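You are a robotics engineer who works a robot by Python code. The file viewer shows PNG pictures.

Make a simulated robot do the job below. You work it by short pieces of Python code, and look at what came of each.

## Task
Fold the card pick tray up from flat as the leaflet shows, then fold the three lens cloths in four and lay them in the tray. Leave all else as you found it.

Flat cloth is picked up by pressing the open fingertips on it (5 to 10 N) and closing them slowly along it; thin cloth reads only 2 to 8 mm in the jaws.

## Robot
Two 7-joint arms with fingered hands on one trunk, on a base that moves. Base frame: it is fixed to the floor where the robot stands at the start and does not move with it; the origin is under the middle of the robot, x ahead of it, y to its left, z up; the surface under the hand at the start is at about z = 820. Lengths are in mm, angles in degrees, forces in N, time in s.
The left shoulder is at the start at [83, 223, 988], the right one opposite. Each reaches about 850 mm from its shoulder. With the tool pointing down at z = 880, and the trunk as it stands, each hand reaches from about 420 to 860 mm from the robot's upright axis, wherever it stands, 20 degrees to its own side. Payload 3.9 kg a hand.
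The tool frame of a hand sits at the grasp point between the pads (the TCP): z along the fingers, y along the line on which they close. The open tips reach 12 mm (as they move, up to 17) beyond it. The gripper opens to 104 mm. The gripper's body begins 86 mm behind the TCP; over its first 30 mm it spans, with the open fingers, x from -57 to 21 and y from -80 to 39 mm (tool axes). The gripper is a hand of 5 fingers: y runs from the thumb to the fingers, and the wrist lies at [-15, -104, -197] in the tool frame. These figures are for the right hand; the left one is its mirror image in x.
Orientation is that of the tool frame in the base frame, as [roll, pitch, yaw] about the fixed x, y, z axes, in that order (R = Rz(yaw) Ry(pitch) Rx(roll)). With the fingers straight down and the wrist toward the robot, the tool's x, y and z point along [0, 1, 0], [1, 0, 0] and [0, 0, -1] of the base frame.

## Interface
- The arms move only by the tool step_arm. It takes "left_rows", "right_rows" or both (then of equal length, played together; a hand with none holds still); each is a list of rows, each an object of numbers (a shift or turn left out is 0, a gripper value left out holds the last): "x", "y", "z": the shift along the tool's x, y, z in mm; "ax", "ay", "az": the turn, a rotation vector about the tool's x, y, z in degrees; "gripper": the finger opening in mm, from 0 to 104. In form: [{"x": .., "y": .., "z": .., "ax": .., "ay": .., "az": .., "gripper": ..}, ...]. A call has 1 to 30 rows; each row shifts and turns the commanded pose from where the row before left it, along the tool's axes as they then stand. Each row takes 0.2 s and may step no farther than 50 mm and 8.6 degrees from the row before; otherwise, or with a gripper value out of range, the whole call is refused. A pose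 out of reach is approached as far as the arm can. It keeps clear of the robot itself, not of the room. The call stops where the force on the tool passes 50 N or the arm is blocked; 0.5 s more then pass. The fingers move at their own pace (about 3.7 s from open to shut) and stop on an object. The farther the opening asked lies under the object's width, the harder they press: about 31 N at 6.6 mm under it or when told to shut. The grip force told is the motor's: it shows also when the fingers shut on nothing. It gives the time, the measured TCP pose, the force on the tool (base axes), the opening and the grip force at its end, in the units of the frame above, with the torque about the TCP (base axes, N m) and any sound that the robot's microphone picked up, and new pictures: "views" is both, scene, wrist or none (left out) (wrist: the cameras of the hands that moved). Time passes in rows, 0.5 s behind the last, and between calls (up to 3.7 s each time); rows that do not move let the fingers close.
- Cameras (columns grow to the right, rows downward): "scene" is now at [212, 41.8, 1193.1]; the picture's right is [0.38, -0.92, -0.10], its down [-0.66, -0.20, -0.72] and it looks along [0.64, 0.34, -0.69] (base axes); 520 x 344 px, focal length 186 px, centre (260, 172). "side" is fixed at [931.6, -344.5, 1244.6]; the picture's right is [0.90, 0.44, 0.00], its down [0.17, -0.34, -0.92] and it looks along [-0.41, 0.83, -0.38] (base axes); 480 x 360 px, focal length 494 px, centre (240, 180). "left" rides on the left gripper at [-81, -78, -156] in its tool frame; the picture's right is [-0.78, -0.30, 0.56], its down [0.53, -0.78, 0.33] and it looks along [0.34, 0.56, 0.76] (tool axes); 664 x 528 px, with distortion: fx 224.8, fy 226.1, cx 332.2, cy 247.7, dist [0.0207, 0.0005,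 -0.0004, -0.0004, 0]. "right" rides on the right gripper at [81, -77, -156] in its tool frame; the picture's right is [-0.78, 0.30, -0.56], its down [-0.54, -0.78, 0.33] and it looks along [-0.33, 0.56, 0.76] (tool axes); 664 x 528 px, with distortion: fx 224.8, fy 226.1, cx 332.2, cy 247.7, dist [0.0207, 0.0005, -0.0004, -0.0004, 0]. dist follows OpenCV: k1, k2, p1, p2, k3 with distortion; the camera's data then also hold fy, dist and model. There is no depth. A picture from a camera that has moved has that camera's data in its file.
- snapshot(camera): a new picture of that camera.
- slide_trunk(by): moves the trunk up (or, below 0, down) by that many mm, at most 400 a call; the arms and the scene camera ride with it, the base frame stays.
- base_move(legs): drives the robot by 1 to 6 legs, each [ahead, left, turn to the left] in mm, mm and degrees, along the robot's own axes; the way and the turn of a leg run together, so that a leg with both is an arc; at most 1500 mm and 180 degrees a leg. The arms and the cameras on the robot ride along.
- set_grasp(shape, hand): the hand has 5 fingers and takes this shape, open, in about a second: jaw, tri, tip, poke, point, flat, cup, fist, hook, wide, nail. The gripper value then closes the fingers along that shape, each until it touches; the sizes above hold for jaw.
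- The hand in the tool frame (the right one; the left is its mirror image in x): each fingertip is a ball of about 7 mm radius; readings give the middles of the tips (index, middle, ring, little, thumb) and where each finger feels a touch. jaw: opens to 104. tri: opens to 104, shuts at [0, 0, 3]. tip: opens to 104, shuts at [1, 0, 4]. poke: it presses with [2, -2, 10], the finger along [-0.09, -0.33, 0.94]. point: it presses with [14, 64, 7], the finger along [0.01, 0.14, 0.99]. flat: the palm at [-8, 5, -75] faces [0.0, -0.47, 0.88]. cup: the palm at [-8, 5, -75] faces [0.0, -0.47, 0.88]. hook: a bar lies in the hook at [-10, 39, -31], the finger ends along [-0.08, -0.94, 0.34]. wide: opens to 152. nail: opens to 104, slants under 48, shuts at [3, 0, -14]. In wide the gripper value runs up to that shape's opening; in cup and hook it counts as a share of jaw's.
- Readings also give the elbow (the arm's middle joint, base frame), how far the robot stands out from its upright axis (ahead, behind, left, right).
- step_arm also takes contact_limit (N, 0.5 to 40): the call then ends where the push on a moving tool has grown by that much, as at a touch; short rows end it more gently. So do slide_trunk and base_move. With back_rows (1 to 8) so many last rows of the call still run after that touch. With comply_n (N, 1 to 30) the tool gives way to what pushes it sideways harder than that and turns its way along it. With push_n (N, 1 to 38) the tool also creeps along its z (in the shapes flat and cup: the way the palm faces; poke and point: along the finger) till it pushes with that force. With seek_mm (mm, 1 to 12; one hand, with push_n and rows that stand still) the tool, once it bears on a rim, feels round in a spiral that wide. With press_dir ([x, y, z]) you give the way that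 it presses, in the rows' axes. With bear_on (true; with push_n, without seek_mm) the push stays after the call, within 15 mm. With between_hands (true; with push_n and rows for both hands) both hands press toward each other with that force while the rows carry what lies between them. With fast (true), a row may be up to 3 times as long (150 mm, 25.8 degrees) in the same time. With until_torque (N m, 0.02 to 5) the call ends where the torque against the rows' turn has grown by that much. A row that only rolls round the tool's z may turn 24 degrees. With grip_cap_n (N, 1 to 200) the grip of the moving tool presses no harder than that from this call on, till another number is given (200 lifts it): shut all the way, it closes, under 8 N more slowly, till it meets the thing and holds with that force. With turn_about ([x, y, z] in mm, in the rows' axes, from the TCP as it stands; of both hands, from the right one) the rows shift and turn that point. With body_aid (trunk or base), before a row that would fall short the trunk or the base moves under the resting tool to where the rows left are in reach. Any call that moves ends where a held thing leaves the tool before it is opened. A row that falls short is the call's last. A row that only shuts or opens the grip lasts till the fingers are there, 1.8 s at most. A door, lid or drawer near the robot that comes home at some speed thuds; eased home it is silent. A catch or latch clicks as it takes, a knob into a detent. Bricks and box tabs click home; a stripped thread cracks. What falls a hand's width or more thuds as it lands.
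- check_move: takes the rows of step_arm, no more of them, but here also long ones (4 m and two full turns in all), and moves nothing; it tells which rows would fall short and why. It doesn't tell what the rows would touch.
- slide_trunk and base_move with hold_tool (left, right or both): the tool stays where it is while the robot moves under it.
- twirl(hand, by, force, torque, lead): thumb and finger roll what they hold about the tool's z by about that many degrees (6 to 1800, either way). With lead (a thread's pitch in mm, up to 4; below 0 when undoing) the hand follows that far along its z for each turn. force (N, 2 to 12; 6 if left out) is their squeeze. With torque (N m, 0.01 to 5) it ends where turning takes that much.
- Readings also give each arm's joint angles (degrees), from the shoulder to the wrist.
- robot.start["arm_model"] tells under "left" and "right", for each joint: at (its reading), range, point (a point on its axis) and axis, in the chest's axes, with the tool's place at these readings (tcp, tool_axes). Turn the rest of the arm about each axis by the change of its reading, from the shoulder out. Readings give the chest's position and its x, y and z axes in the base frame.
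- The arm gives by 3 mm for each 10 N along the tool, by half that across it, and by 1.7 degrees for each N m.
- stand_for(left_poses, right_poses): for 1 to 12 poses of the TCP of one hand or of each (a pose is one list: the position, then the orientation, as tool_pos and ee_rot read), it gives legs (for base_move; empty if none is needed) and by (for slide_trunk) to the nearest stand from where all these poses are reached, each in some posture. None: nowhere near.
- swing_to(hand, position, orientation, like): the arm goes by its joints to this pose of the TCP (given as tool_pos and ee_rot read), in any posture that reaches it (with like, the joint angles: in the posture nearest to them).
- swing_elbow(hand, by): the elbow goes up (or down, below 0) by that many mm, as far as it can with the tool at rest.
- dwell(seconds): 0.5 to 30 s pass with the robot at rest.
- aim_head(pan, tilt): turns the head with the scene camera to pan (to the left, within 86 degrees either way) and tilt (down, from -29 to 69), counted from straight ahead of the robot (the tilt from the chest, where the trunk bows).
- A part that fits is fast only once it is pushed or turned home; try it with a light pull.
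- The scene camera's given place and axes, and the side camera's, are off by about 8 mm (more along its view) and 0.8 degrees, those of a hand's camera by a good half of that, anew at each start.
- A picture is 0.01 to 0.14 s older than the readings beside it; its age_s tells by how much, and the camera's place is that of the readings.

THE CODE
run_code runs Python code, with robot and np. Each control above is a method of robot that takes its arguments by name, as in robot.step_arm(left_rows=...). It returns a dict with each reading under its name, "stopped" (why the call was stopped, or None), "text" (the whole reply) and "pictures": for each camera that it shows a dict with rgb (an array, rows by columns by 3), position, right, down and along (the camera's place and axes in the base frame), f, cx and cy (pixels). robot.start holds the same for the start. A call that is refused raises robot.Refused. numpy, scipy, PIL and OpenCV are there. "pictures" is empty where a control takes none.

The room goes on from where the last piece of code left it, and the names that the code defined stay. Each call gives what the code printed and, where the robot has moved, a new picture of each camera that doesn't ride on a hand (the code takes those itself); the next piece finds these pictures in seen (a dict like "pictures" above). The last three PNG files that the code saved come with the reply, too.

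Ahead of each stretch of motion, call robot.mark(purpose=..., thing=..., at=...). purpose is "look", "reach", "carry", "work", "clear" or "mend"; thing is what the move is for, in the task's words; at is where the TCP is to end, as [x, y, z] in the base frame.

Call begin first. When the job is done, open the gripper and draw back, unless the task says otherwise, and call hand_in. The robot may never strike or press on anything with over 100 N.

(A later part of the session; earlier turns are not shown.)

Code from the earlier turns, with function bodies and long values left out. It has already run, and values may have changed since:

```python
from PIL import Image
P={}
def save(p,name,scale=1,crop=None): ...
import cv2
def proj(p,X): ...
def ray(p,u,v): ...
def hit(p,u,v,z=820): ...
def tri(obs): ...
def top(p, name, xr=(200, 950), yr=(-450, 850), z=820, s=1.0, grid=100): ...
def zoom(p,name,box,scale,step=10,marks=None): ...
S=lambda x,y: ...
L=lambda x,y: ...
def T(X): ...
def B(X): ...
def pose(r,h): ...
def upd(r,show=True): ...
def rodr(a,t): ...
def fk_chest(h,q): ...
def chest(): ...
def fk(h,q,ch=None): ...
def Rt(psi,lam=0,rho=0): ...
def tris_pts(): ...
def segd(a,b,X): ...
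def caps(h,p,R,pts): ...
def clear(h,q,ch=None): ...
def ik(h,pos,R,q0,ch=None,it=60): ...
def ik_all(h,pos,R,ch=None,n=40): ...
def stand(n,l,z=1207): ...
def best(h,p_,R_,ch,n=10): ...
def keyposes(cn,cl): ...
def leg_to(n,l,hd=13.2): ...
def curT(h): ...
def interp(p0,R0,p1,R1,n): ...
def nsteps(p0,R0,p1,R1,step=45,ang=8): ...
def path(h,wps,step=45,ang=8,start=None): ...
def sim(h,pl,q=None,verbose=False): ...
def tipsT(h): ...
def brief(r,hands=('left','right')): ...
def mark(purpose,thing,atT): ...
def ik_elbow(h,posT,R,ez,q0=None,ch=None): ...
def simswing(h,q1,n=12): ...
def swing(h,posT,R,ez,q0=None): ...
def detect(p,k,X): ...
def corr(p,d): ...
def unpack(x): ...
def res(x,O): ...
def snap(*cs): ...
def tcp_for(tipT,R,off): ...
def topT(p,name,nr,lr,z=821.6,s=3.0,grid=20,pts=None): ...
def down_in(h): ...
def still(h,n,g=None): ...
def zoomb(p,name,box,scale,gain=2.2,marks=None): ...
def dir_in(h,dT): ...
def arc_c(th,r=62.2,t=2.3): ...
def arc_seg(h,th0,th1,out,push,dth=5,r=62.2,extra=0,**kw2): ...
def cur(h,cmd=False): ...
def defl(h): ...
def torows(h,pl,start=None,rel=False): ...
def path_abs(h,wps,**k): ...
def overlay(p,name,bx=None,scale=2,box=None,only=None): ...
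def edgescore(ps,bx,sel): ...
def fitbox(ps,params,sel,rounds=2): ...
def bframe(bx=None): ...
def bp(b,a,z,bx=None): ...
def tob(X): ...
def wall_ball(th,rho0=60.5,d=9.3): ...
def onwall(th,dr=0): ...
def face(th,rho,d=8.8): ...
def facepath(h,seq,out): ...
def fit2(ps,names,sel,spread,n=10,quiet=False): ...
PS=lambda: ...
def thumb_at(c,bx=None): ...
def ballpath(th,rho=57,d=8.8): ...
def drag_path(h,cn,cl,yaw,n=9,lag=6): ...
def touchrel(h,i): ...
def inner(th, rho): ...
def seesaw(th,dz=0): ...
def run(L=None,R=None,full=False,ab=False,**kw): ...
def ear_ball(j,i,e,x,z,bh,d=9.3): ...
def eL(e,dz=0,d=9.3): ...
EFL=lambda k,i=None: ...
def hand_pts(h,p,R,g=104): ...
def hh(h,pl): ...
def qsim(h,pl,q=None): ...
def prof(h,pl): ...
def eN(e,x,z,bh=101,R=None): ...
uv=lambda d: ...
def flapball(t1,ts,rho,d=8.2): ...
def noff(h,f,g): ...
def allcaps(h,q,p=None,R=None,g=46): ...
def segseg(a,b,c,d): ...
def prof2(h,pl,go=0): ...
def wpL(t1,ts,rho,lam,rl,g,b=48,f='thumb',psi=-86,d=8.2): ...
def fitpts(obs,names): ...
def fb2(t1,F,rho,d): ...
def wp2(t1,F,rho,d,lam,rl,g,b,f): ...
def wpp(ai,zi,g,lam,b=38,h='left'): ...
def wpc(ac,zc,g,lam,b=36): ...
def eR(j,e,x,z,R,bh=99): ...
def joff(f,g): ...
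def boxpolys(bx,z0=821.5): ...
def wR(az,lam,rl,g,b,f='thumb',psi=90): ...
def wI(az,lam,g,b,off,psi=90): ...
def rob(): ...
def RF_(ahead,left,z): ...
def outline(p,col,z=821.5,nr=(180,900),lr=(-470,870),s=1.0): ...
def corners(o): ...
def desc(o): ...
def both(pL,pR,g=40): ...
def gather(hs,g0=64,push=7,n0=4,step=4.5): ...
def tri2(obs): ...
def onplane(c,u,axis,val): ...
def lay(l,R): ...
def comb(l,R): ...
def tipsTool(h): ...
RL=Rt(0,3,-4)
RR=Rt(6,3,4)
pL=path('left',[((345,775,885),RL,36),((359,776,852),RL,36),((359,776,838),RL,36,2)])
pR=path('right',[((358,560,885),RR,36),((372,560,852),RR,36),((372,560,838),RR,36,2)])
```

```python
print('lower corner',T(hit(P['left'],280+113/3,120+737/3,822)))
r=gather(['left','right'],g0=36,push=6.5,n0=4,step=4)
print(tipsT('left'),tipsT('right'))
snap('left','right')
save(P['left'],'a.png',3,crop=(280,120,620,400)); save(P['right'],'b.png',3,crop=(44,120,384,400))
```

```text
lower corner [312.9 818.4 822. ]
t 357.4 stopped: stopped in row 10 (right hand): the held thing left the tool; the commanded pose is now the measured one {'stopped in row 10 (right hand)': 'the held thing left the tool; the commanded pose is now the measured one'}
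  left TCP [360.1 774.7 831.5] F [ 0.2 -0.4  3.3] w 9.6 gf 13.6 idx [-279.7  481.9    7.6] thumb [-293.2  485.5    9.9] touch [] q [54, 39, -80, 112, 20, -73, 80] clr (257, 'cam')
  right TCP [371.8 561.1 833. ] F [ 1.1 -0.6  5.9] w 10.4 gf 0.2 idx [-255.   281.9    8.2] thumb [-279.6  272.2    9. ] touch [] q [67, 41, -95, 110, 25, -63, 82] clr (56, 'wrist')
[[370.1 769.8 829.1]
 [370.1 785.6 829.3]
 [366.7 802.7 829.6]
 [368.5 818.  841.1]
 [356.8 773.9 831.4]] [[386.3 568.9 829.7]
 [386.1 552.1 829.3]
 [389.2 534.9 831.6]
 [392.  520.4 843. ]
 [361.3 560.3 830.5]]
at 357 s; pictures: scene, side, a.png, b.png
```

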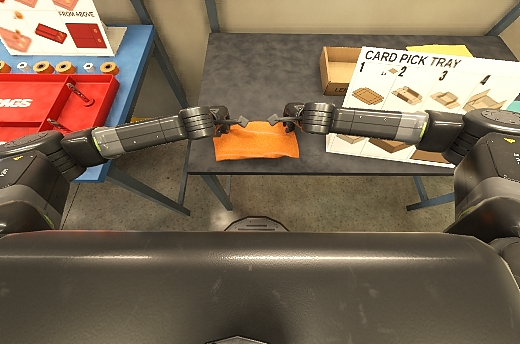

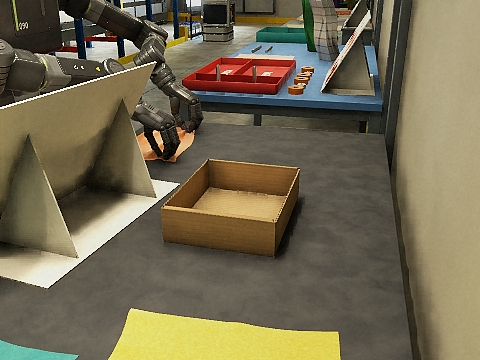

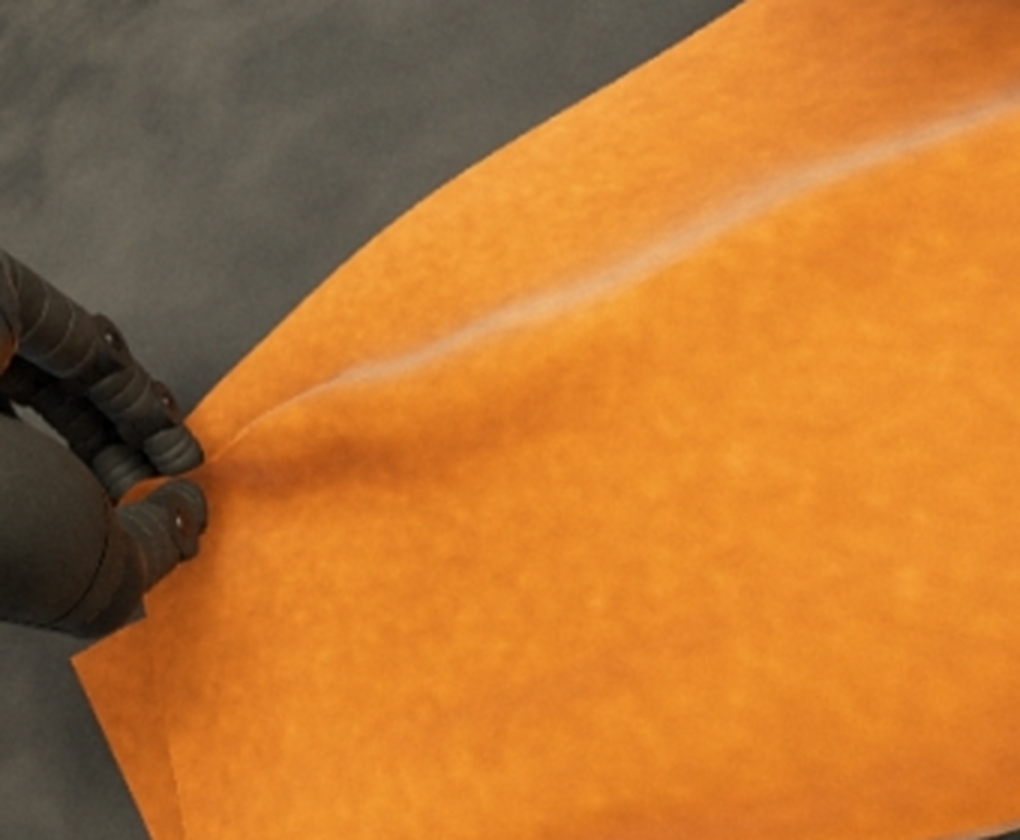

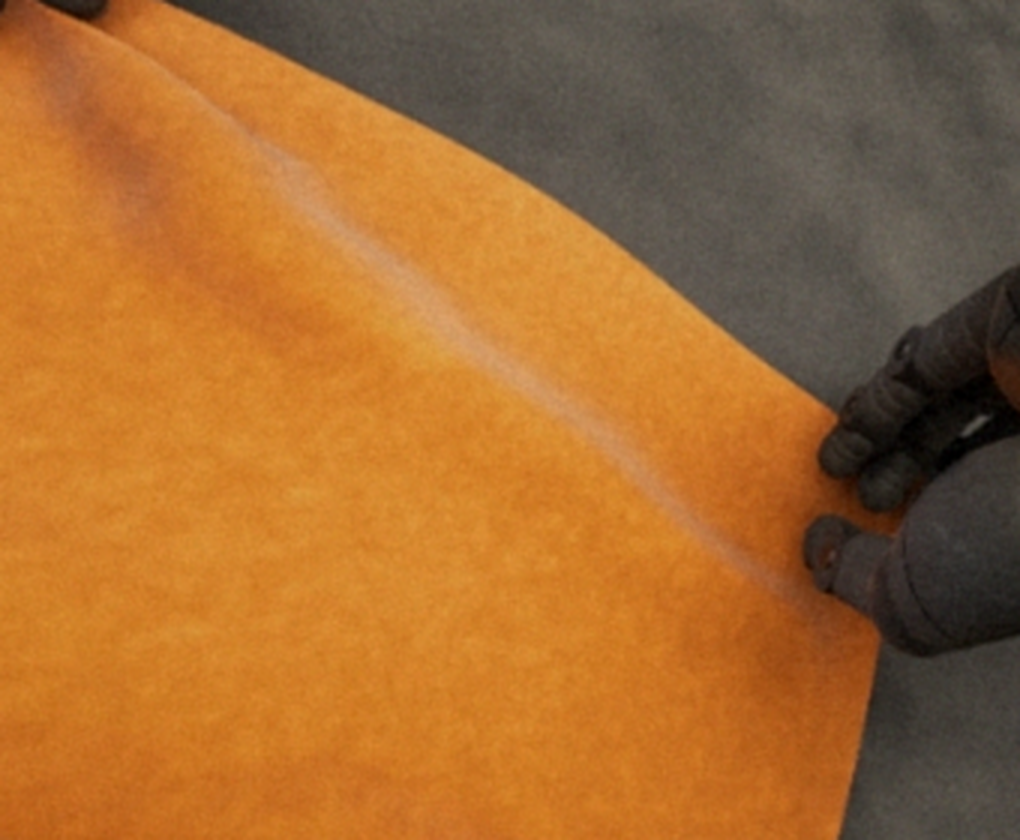

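```python
print(tipsTool('left')); print(tipsTool('right'))
a=topT(P['left'],'a.png',(220,430),(500,840),z=822.5,s=4); b=topT(P['right'],'b.png',(220,430),(500,840),z=822.5,s=4)
def edge_prof(im,nr,lr,s):
    o=im[...,0].astype(float)-im[...,2].astype(float); out=[]
    for c in range(im.shape[1]):
        col=o[:,c]; idx=np.where(col>70)[0]
        if len(idx) and idx[0]>6:
            i=idx[0]; hi=np.median(col[i+8:i+16]); lo=np.median(col[max(0,i-20):i-6]) if i>8 else 0; t=(hi+lo)/2
            j=i-6
            while j<len(col)-1 and col[j+1]<t: j+=1
            if j<len(col)-1: out.append((lr[1]-c/s,nr[1]-(j+(t-col[j])/(col[j+1]-col[j]+1e-9))/s))
    return np.array(out)
ea=edge_prof(a,(220,430),(500,840),4); eb=edge_prof(b,(220,430),(500,840),4)
W=1400;H=600; im=np.full((H,W,3),255,np.uint8)
for e,col in((ea,(255,0,0)),(eb,(0,0,255))):
    m=(e[:,0]>575)&(e[:,0]<760); e=e[m]; k=12
    sl=(e[k:,1]-e[:-k,1])/(e[k:,0]-e[:-k,0]); x=(e[k:,0]+e[:-k,0])/2
    for xx,ss in zip(x,sl): cv2.circle(im,(int((770-xx)*7),int(np.clip(300-ss*700,0,599))),1,col,-1)
for xx in range(580,770,10): cv2.line(im,((770-xx)*7,0),((770-xx)*7,H),(200,200,200),1); cv2.putText(im,str(xx),((770-xx)*7,12),0,0.4,(0,0,0),1)
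Image.fromarray(im).save('c.png')
```

```text
[[ -4.7   9.8   3.3]
 [ 11.    9.8   1.9]
 [ 28.1   6.4   0.2]
 [ 42.5   8.8 -12.3]
 [ -0.8  -3.3  -0. ]]
[[  5.9  15.1   4.5]
 [-10.8  13.1   3.7]
 [-28.   14.5   0.3]
 [-41.9  16.4 -12. ]
 [  0.1 -10.6   2. ]]
at 357 s; pictures: a.png, b.png, c.png
```

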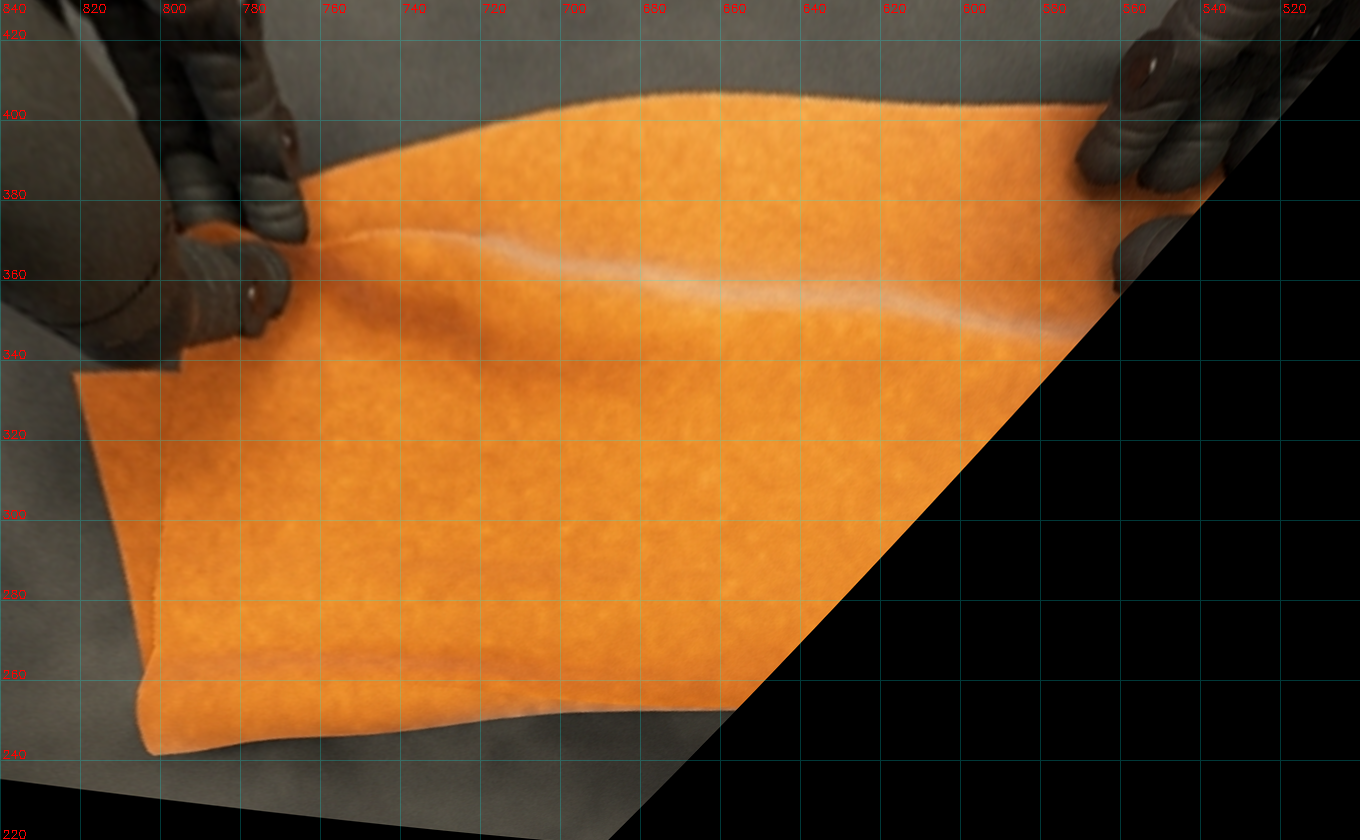

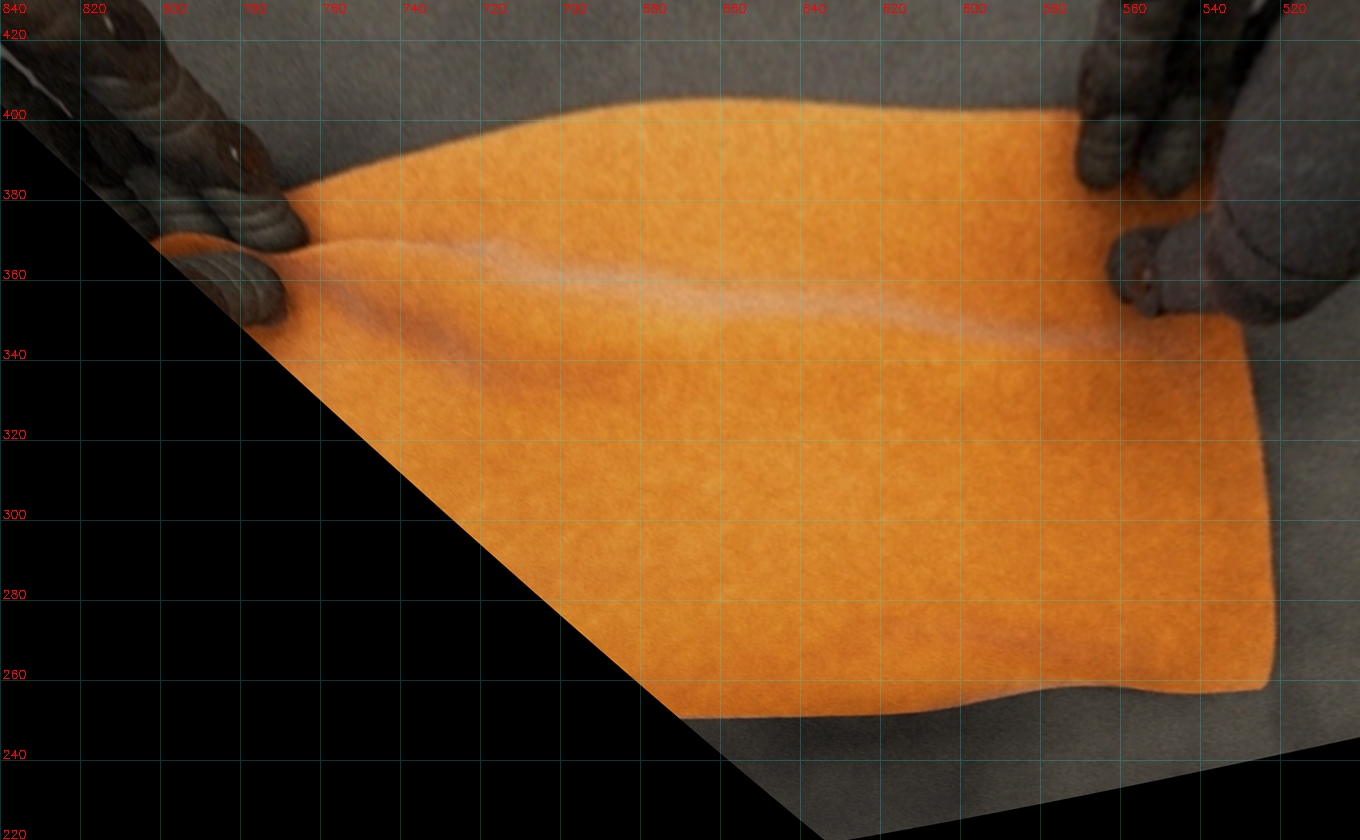

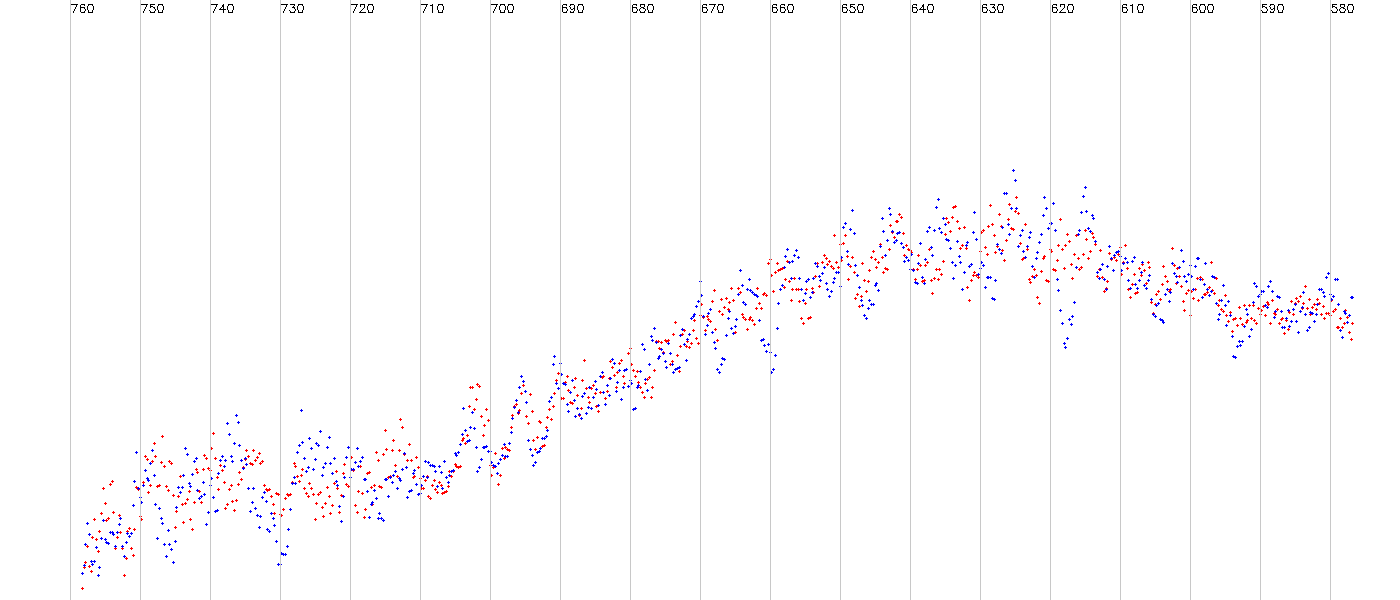

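```python
r=robot.dwell(seconds=0.5); upd(r); print(r['text'])
for h in('left','right'):
    p,R=cur(h); F=np.array(r[h+'_wrist_force']); M=np.array(r[h+'_wrist_torque']) if h+'_wrist_torque' in r else None
    print(h,np.round(R.T@F,2),None if M is None else np.round(R.T@M,3)); print(tipsTool(h))
```

```text
time: 357.9
left_tool_pos: [173.8, 836.8, 831.7]
left_ee_rot: [177.1, 4.2, 102.9]
left_wrist_force: [0.7, 0.3, 3.2]
left_mean force: [0.43, 0.06, 3.49]
left_moment: [0.02, 0.03, 0.01]
left_width: 8.6
left_finger_force: 2.5
left_shape: jaw
left_fingertips: [[-5.9, 9.8, 3.2], [10.8, 8.9, 2.4], [27.7, 6.3, 0.4], [42.3, 7.3, -11.5], [-0.7, -6.0, 1.4]]
left_joint angles: [53.8, 39.3, -80.4, 112.6, 19.9, -72.9, 79.7]
left_elbow: [-117.0, 1087.0, 1048.0]
right_tool_pos: [234.7, 631.7, 833.7]
right_ee_rot: [177.0, -3.8, 109.4]
right_wrist_force: [1.4, 0.2, 6.5]
right_mean force: [0.96, 0.02, 5.81]
right_moment: [0.01, 0.0, 0.02]
right_width: 12.5
right_finger_force: 0.0
right_shape: jaw
right_fingertips: [[6.1, 12.4, 3.2], [-12.2, 15.5, 5.4], [-28.0, 14.5, 0.3], [-41.9, 16.4, -12.0], [-0.2, -13.4, 3.1]]
right_joint angles: [66.7, 41.0, -94.5, 110.2, 25.3, -62.6, 81.9]
right_elbow: [95.0, 276.1, 1097.0]
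trunk travel left (down, up): [-321.0, 71.0]
robot x, y, heading: [-241.3, 631.8, 12.9]
stands out: [520.0, 360.0, 480.0, 490.0]
chest position: [-269.1, 625.6, 1206.4]
chest axes: [[0.9738, 0.2266, -0.02], [-0.2267, 0.974, -0.0001], [0.0195, 0.0046, 0.9998]]
head pan, tilt: [0.0, 66.0]
time: 357.9
left_tool_pos: [173.8, 836.8, 831.7]
left_ee_rot: [177.1, 4.2, 102.9]
left_wrist_force: [0.7, 0.3, 3.2]
left_mean force: [0.43, 0.06, 3.49]
left_moment: [0.02, 0.03, 0.01]
left_width: 8.6
left_finger_force: 2.5
left_shape: jaw
left_fingertips: [[-5.9, 9.8, 3.2], [10.8, 8.9, 2.4], [27.7, 6.3, 0.4], [42.3, 7.3, -11.5], [-0.7, -6.0, 1.4]]
left_joint angles: [53.8, 39.3, -80.4, 112.6, 19.9, -72.9, 79.7]
left_elbow: [-117.0, 1087.0, 1048.0]
right_tool_pos: [234.7, 631.7, 833.7]
right_ee_rot: [177.0, -3.8, 109.4]
right_wrist_force: [1.4, 0.2, 6.5]
right_mean force: [0.96, 0.02, 5.81]
right_moment: [0.01, 0.0, 0.02]
right_width: 12.5
right_finger_force: 0.0
right_shape: jaw
right_fingertips: [[6.1, 12.4, 3.2], [-12.2, 15.5, 5.4], [-28.0, 14.5, 0.3], [-41.9, 16.4, -12.0], [-0.2, -13.4, 3.1]]
right_joint angles: [66.7, 41.0, -94.5, 110.2, 25.3, -62.6, 81.9]
right_elbow: [95.0, 276.1, 1097.0]
trunk travel left (down, up): [-321.0, 71.0]
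robot x, y, heading: [-241.3, 631.8, 12.9]
stands out: [520.0, 360.0, 480.0, 490.0]
chest position: [-269.1, 625.6, 1206.4]
chest axes: [[0.9738, 0.2266, -0.02], [-0.2267, 0.974, -0.0001], [0.0195, 0.0046, 0.9998]]
head pan, tilt: [0.0, 66.0]
left [-0.1   0.91 -3.16] None
[[ -5.9   9.8   3.2]
 [ 10.8   8.9   2.4]
 [ 27.7   6.3   0.4]
 [ 42.3   7.3 -11.5]
 [ -0.7  -6.    1.4]]
right [ 0.16  1.73 -6.42] None
[[  6.1  12.4   3.2]
 [-12.2  15.5   5.4]
 [-28.   14.5   0.3]
 [-41.9  16.4 -12. ]
 [ -0.2 -13.4   3.1]]
at 358 s; pictures: scene, side
```

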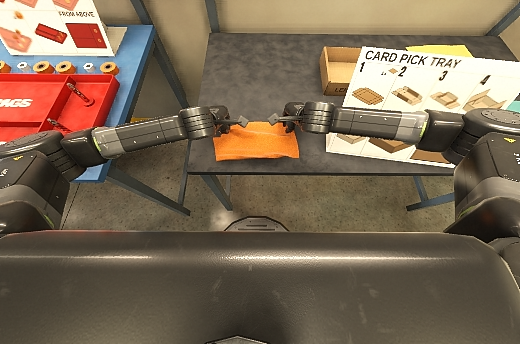

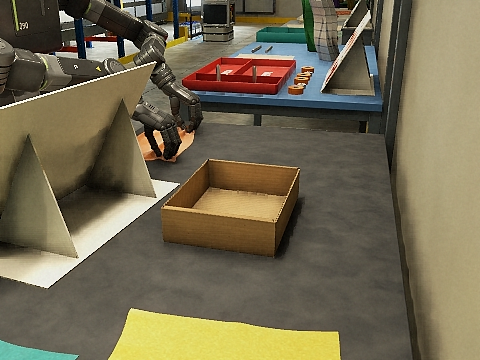

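```python
mark('mend','orange lens cloth',curT('left'))
r=robot.step_arm(left_rows=[{'gripper':0},{'x':0}]); upd(r)
for k in range(3):
    for h in('left','right'): print(h,r[h+'_width'],r[h+'_finger_force'],r[h+'_wrist_force'],r[h+'_moment'],r[h+'_tool_pos'][2],[r[h+'_fingertips'][i] for i in(0,1,4)])
    if k<2: r=robot.dwell(seconds=0.5); upd(r)
snap('left','right')
save(P['left'],'a.png',3,crop=(280,120,620,400)); save(P['right'],'b.png',3,crop=(44,120,384,400))
```

```text
time: 359.0
left_tool_pos: [173.6, 836.8, 832.1]
left_ee_rot: [177.0, 4.2, 102.9]
left_wrist_force: [0.3, 0.7, 4.7]
left_mean force: [0.43, 0.17, 3.82]
left_moment: [0.04, 0.05, 0.04]
left_width: 2.3
left_finger_force: 31.0
left_shape: jaw
left_fingertips: [[-8.7, 8.5, 3.6], [11.1, 6.3, 1.6], [28.0, 4.8, 0.2], [43.0, 6.2, -12.7], [-2.1, -3.7, 0.3]]
left_joint angles: [53.8, 39.3, -80.4, 112.6, 19.9, -72.9, 79.7]
left_elbow: [-117.0, 1087.0, 1048.0]
right_tool_pos: [234.5, 631.6, 833.8]
right_ee_rot: [177.2, -3.9, 109.4]
right_wrist_force: [1.1, -0.4, 6.3]
right_mean force: [1.27, -0.21, 6.65]
right_moment: [0.02, 0.05, 0.04]
right_width: 13.3
right_finger_force: 0.1
right_shape: jaw
right_fingertips: [[6.1, 12.4, 3.2], [-10.9, 12.3, 4.2], [-28.0, 14.5, 0.3], [-41.9, 16.4, -12.0], [-0.5, -15.4, 3.1]]
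right_joint angles: [66.8, 41.0, -94.5, 110.2, 25.6, -62.5, 81.8]
right_elbow: [95.0, 276.0, 1098.0]
left joints allow a turn about the tool's z of: [60.0, -110.0]
trunk travel left (down, up): [-321.0, 71.0]
robot x, y, heading: [-241.3, 631.8, 12.9]
stands out: [520.0, 360.0, 480.0, 490.0]
chest position: [-269.3, 625.5, 1206.4]
chest axes: [[0.9738, 0.2266, -0.0198], [-0.2267, 0.974, 0.0], [0.0193, 0.0045, 0.9998]]
head pan, tilt: [0.0, 66.0]
left 2.3 31.0 [0.3, 0.7, 4.7] [0.04, 0.05, 0.04] 832.1 [[-8.7, 8.5, 3.6], [11.1, 6.3, 1.6], [-2.1, -3.7, 0.3]]
right 13.3 0.1 [1.1, -0.4, 6.3] [0.02, 0.05, 0.04] 833.8 [[6.1, 12.4, 3.2], [-10.9, 12.3, 4.2], [-0.5, -15.4, 3.1]]
time: 359.5
left_tool_pos: [173.4, 836.0, 832.6]
left_ee_rot: [177.0, 4.2, 102.8]
left_wrist_force: [-0.4, 0.2, 5.4]
left_mean force: [0.06, -0.35, 4.81]
left_moment: [0.04, 0.0, 0.04]
left_width: 1.6
left_finger_force: 30.6
left_shape: jaw
left_fingertips: [[-5.4, 10.4, 4.5], [11.1, 5.3, 1.8], [27.4, 2.3, -0.7], [43.4, 4.7, -11.8], [-1.2, -2.0, -0.8]]
left_joint angles: [53.8, 39.3, -80.4, 112.6, 19.9, -72.9, 79.8]
left_elbow: [-117.0, 1087.0, 1048.0]
right_tool_pos: [234.1, 631.4, 833.9]
right_ee_rot: [177.2, -3.9, 109.4]
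right_wrist_force: [0.4, -0.6, 6.5]
right_mean force: [0.67, -0.36, 6.6]
right_moment: [0.04, 0.02, 0.04]
right_width: 12.2
right_finger_force: 0.2
right_shape: jaw
right_fingertips: [[6.1, 12.4, 3.2], [-10.9, 12.3, 4.2], [-28.0, 14.5, 0.3], [-41.9, 16.4, -12.0], [-0.5, -15.4, 3.1]]
right_joint angles: [66.8, 41.0, -94.5, 110.2, 25.6, -62.5, 81.8]
right_elbow: [95.0, 276.0, 1097.0]
trunk travel left (down, up): [-321.0, 71.0]
robot x, y, heading: [-241.3, 631.7, 12.9]
stands out: [520.0, 360.0, 480.0, 490.0]
chest position: [-269.6, 625.2, 1206.4]
chest axes: [[0.9738, 0.2265, -0.0196], [-0.2266, 0.974, 0.0002], [0.0191, 0.0043, 0.9998]]
head pan, tilt: [0.0, 66.0]
left 1.6 30.6 [-0.4, 0.2, 5.4] [0.04, 0.0, 0.04] 832.6 [[-5.4, 10.4, 4.5], [11.1, 5.3, 1.8], [-1.2, -2.0, -0.8]]
right 12.2 0.2 [0.4, -0.6, 6.5] [0.04, 0.02, 0.04] 833.9 [[6.1, 12.4, 3.2], [-10.9, 12.3, 4.2], [-0.5, -15.4, 3.1]]
time: 360.1
left_tool_pos: [173.4, 836.7, 832.6]
left_ee_rot: [177.0, 4.2, 102.9]
left_wrist_force: [-0.2, 0.6, 5.0]
left_mean force: [-0.16, 0.45, 5.04]
left_moment: [0.01, 0.01, 0.02]
left_width: 1.3
left_finger_force: 31.0
left_shape: jaw
left_fingertips: [[-7.9, 10.3, 5.2], [10.1, 5.4, 1.9], [28.1, 2.2, -0.2], [42.1, 4.4, -12.5], [-1.7, -2.5, -0.1]]
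left_joint angles: [53.8, 39.3, -80.4, 112.6, 19.9, -72.9, 79.7]
left_elbow: [-117.0, 1088.0, 1048.0]
right_tool_pos: [233.8, 631.8, 834.1]
right_ee_rot: [177.2, -3.9, 109.4]
right_wrist_force: [0.1, -0.2, 6.8]
right_mean force: [0.2, -0.16, 7.02]
right_moment: [0.04, 0.05, 0.04]
right_width: 11.2
right_finger_force: 0.0
right_shape: jaw
right_fingertips: [[6.1, 12.4, 3.2], [-10.9, 12.3, 4.2], [-28.0, 14.5, 0.3], [-41.9, 16.4, -12.0], [-0.1, -14.0, 3.3]]
right_joint angles: [66.8, 41.0, -94.5, 110.2, 25.6, -62.5, 81.8]
right_elbow: [95.0, 276.0, 1098.0]
trunk travel left (down, up): [-321.0, 71.0]
robot x, y, heading: [-241.3, 631.8, 12.9]
stands out: [520.0, 360.0, 480.0, 490.0]
chest position: [-269.6, 625.4, 1206.4]
chest axes: [[0.9738, 0.2266, -0.0196], [-0.2267, 0.974, -0.0001], [0.0191, 0.0045, 0.9998]]
head pan, tilt: [0.0, 66.0]
left 1.3 31.0 [-0.2, 0.6, 5.0] [0.01, 0.01, 0.02] 832.6 [[-7.9, 10.3, 5.2], [10.1, 5.4, 1.9], [-1.7, -2.5, -0.1]]
right 11.2 0.0 [0.1, -0.2, 6.8] [0.04, 0.05, 0.04] 834.1 [[6.1, 12.4, 3.2], [-10.9, 12.3, 4.2], [-0.1, -14.0, 3.3]]
at 360 s; pictures: scene, side, a.png, b.png
```

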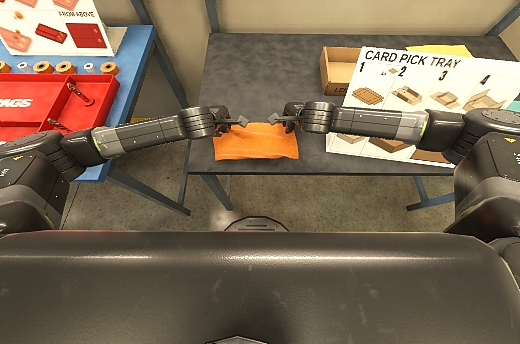

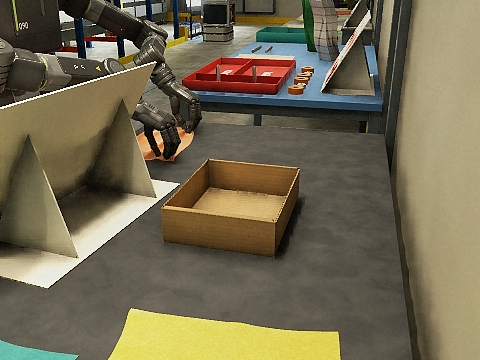

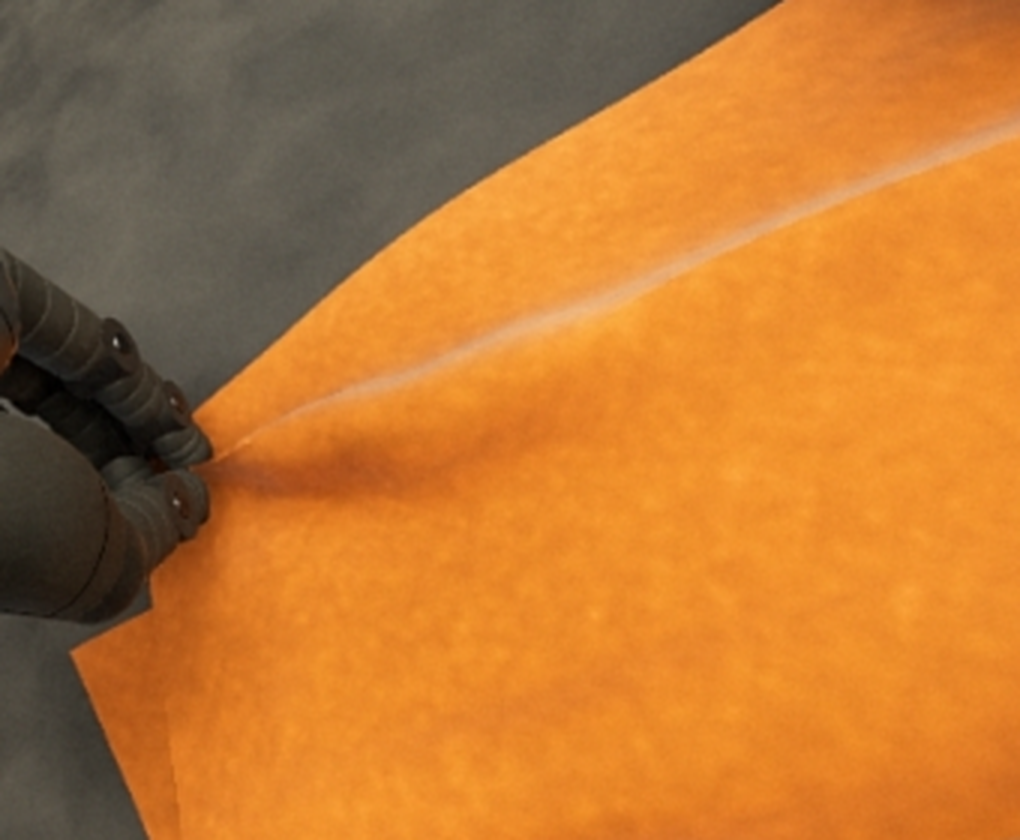

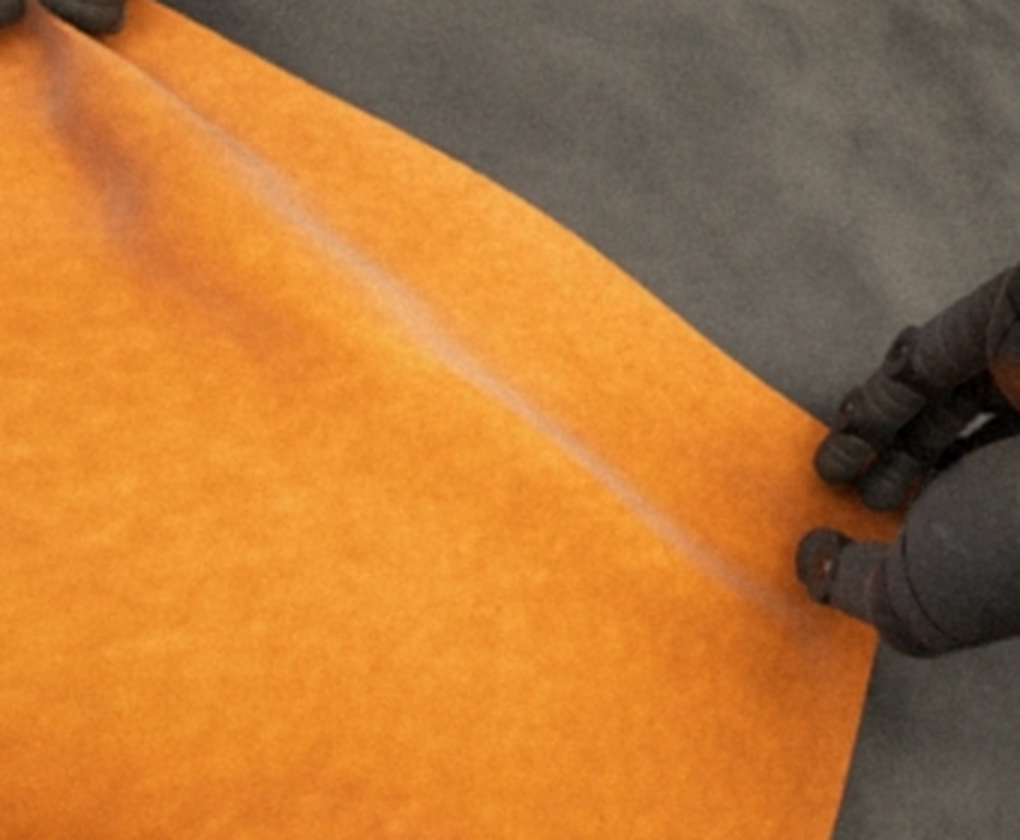

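```python
import io, contextlib
_upd=upd
def upd(r,full=False):
    with contextlib.redirect_stdout(io.StringIO()) as f: _upd(r,full)
    if full: print(f.getvalue())
RR=Rt(5,2.5,3)
mark('mend','orange lens cloth',(389,562,833))
pR=path('right',[((373,561,843),RR,14),((389,562,842),RR,42),((389,562,837),RR,42)])
r=run(R=pR,ab=True)
print(tipsT('right')); snap('left','right')
topT(P['right'],'a.png',(220,430),(500,840),z=822.5,s=4); save(P['right'],'b.png',3,crop=(44,120,384,400))
```

```text
t 361.2 stopped: None {}
  right TCP [388.7 561.  835.1] F [-0.6  0.1  0.7] w 42.1 gf 0.0 idx [-225.4  283.8   10.9] thumb [-282.1  270.5    9.3] touch [] q [67, 39, -94, 107, 27, -63, 80] clr (55, 'wrist')
[[416.  569.5 832.4]
 [417.8 552.3 831.7]
 [419.1 535.5 835. ]
 [421.5 521.4 847. ]
 [358.8 558.7 830.8]]
at 361 s; pictures: scene, side, a.png, b.png
```

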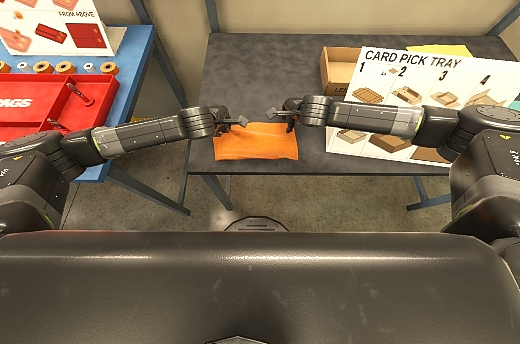

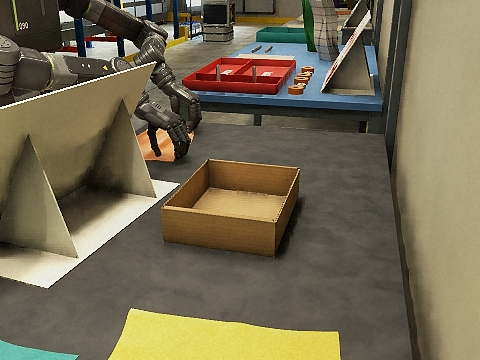

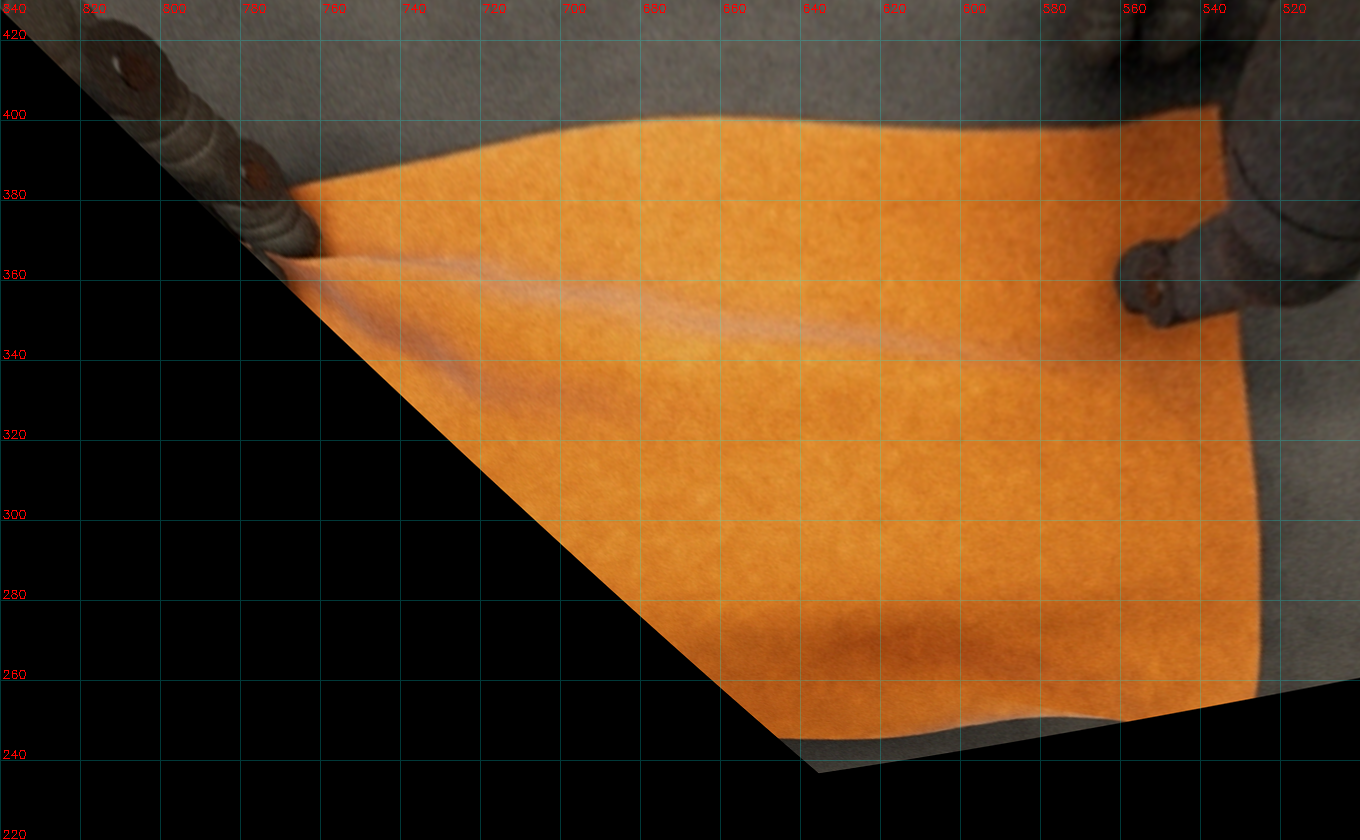

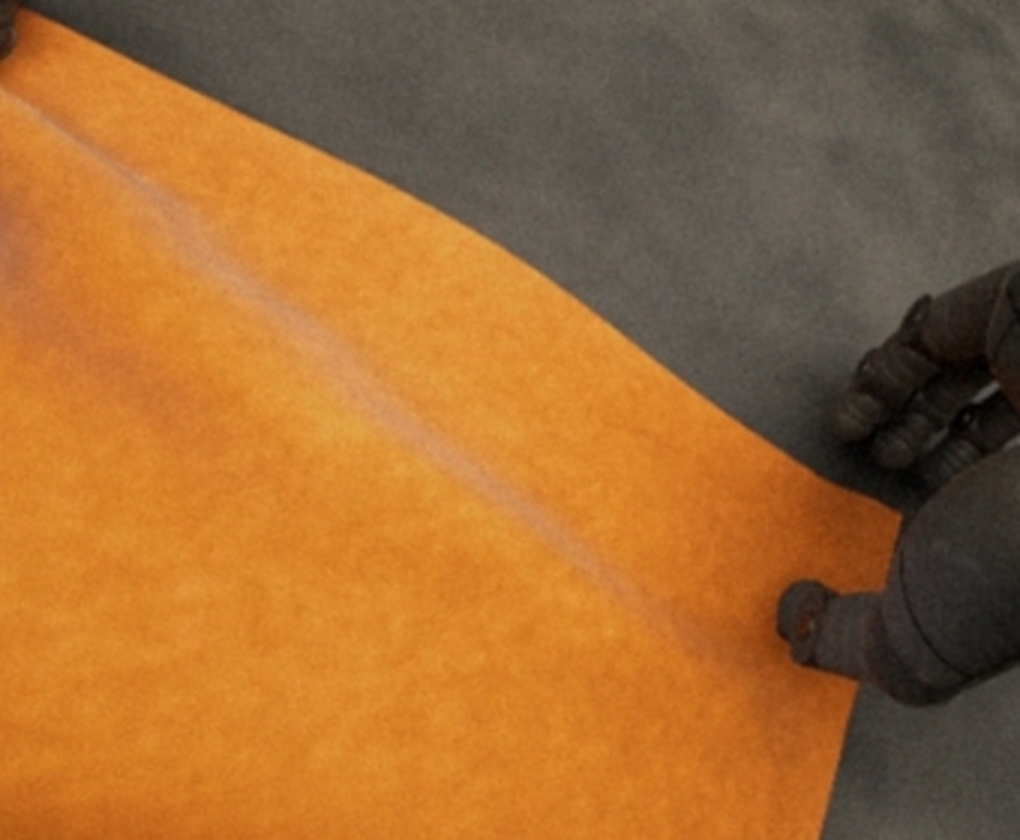

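```python
RR=Rt(5,2.0,3)
mark('mend','orange lens cloth',(373,562,832))
pR=path('right',[((386,561,840),RR,46),((373.5,562,840),RR,53),((373.5,562,836),RR,53)])
r=run(R=pR); print(tipsT('right'))
def gather1(hs,push=8,n0=4,gs=(0,)):
    g=[None]*n0+list(gs)+[0,0]
    a={('L' if h=='left' else 'R'):[(cur(h)[0],cur(h)[1],x) for x in g] for h in hs}
    return run(**a,push_n=push)
r=gather1(['right'],8,4)
print(tipsT('right')); snap('left','right')
topT(P['right'],'a.png',(220,430),(500,840),z=822.5,s=4); save(P['right'],'b.png',3,crop=(44,120,384,400))
```

```text
t 362.2 stopped: None {}
  right TCP [373.3 562.  836.1] F [ 0.1 -0.   0. ] w 52.0 gf 0.2 idx [-235.7  284.3   11.9] thumb [-302.3  270.7   10. ] touch [] q [67, 40, -94, 110, 27, -65, 81] clr (61, 'wrist')
[[405.7 570.5 833.4]
 [407.1 554.2 832.9]
 [410.  537.3 836. ]
 [414.  522.8 847.5]
 [338.6 559.7 831.5]]
t 366.3 stopped: None {}
  right TCP [373.6 563.5 833.2] F [ 0.  -0.3  8.3] w 0.0 gf 31.4 idx [-266.   282.4    7.8] thumb [-276.5  275.2    9.3] touch [] q [66, 40, -93, 109, 26, -64, 81] clr (61, 'wrist')
[[375.4 569.9 829.3]
 [374.7 553.6 828.5]
 [375.7 536.3 831.1]
 [377.9 520.5 842.5]
 [364.6 563.1 830.8]]
at 366 s; pictures: scene, side, a.png, b.png
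```

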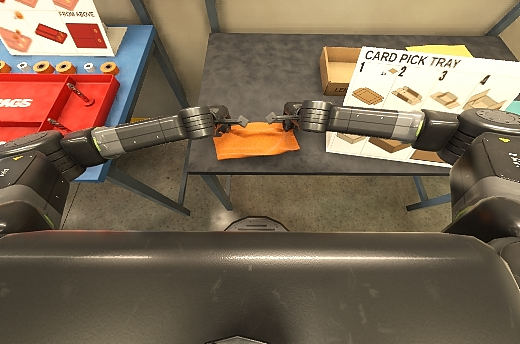

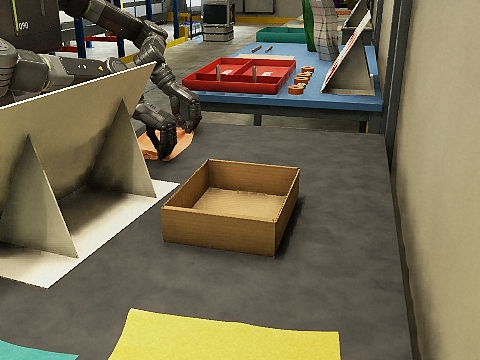

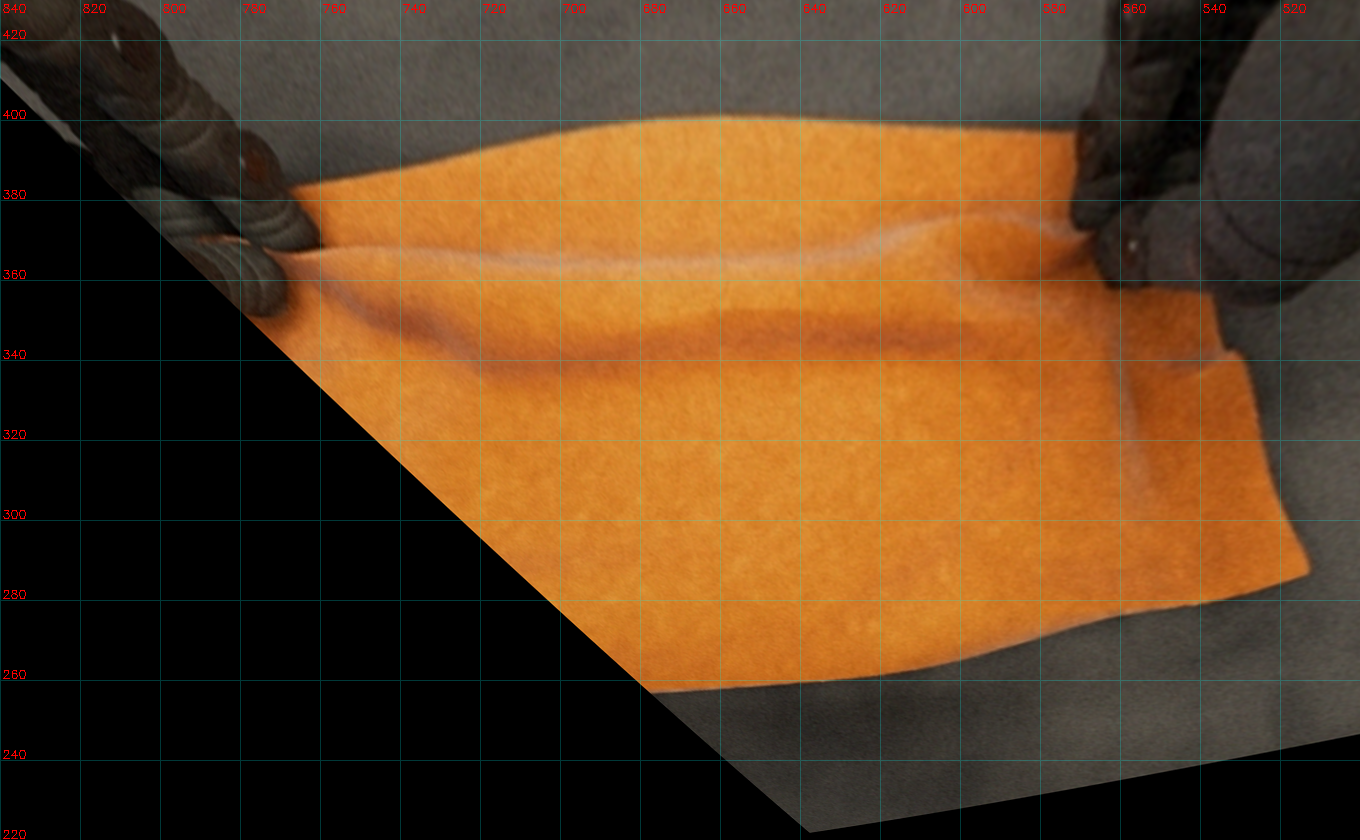

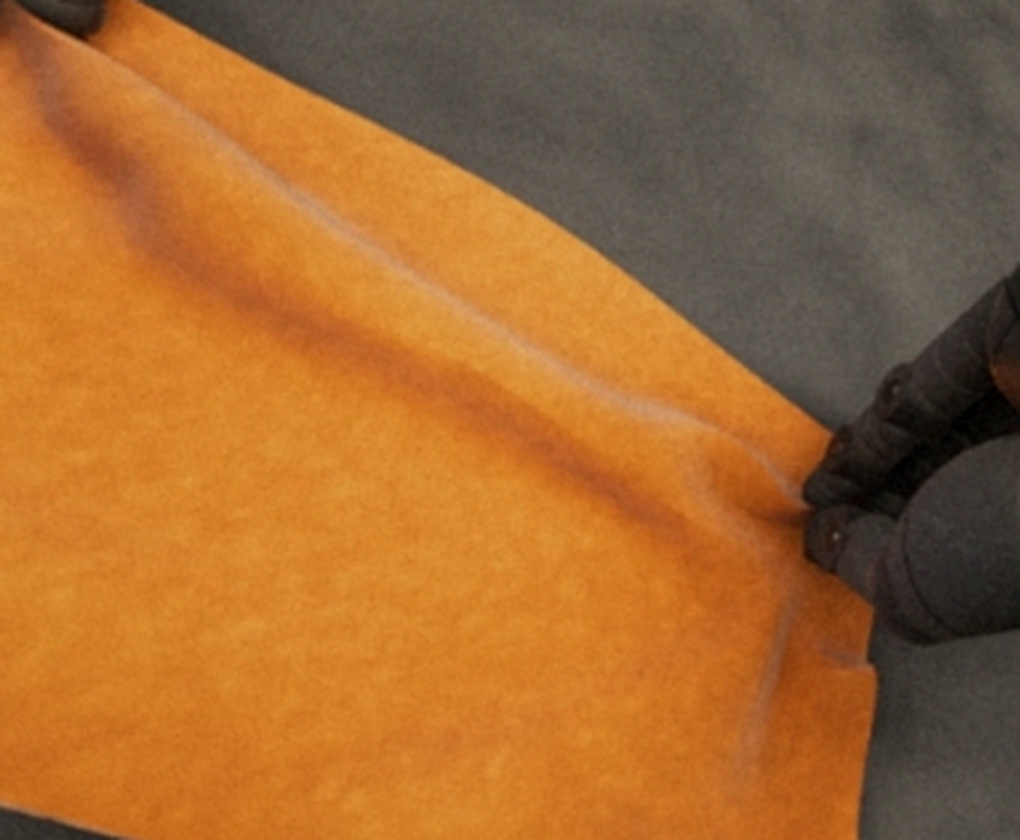

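```python
RL=Rt(0,3,-4); RR=Rt(5,2,3)
mark('mend','orange lens cloth',(350,562,895))
pL=path('left',[((358,775,845),RL,0),((352,775,868),RL,0),((340,775,895),RL,0)])
pR=path('right',[((372,563,845),RR,0),((364,562,868),RR,0),((348,562,895),RR,0)])
r=run(L=pL,R=pR,ab=True); snap('left','right')
save(P['left'],'a.png',2,crop=(130,20,664,440)); save(P['right'],'b.png',2,crop=(0,20,534,440)); save(seen['side'] if False else snap('side') or P['side'],'c.png',5,crop=(110,70,260,190))
```

```text
t 367.6 stopped: None {}
  left TCP [340.9 775.1 893.7] F [0.4 0.3 0. ] w 1.0 gf 31.3 idx [-297.2  478.7   68.1] thumb [-311.5  484.2   72.3] touch [] q [58, 41, -76, 122, 26, -82, 79] clr (278, 'cam')
  right TCP [348.6 561.1 893. ] F [-0.2  0.1 -0.2] w 0.0 gf 31.1 idx [-290.8  279.6   68.2] thumb [-299.4  271.6   68.7] touch [] q [72, 43, -91, 120, 33, -72, 81] clr (70, 'palm')
at 368 s; pictures: scene, side, a.png, b.png, c.png
```

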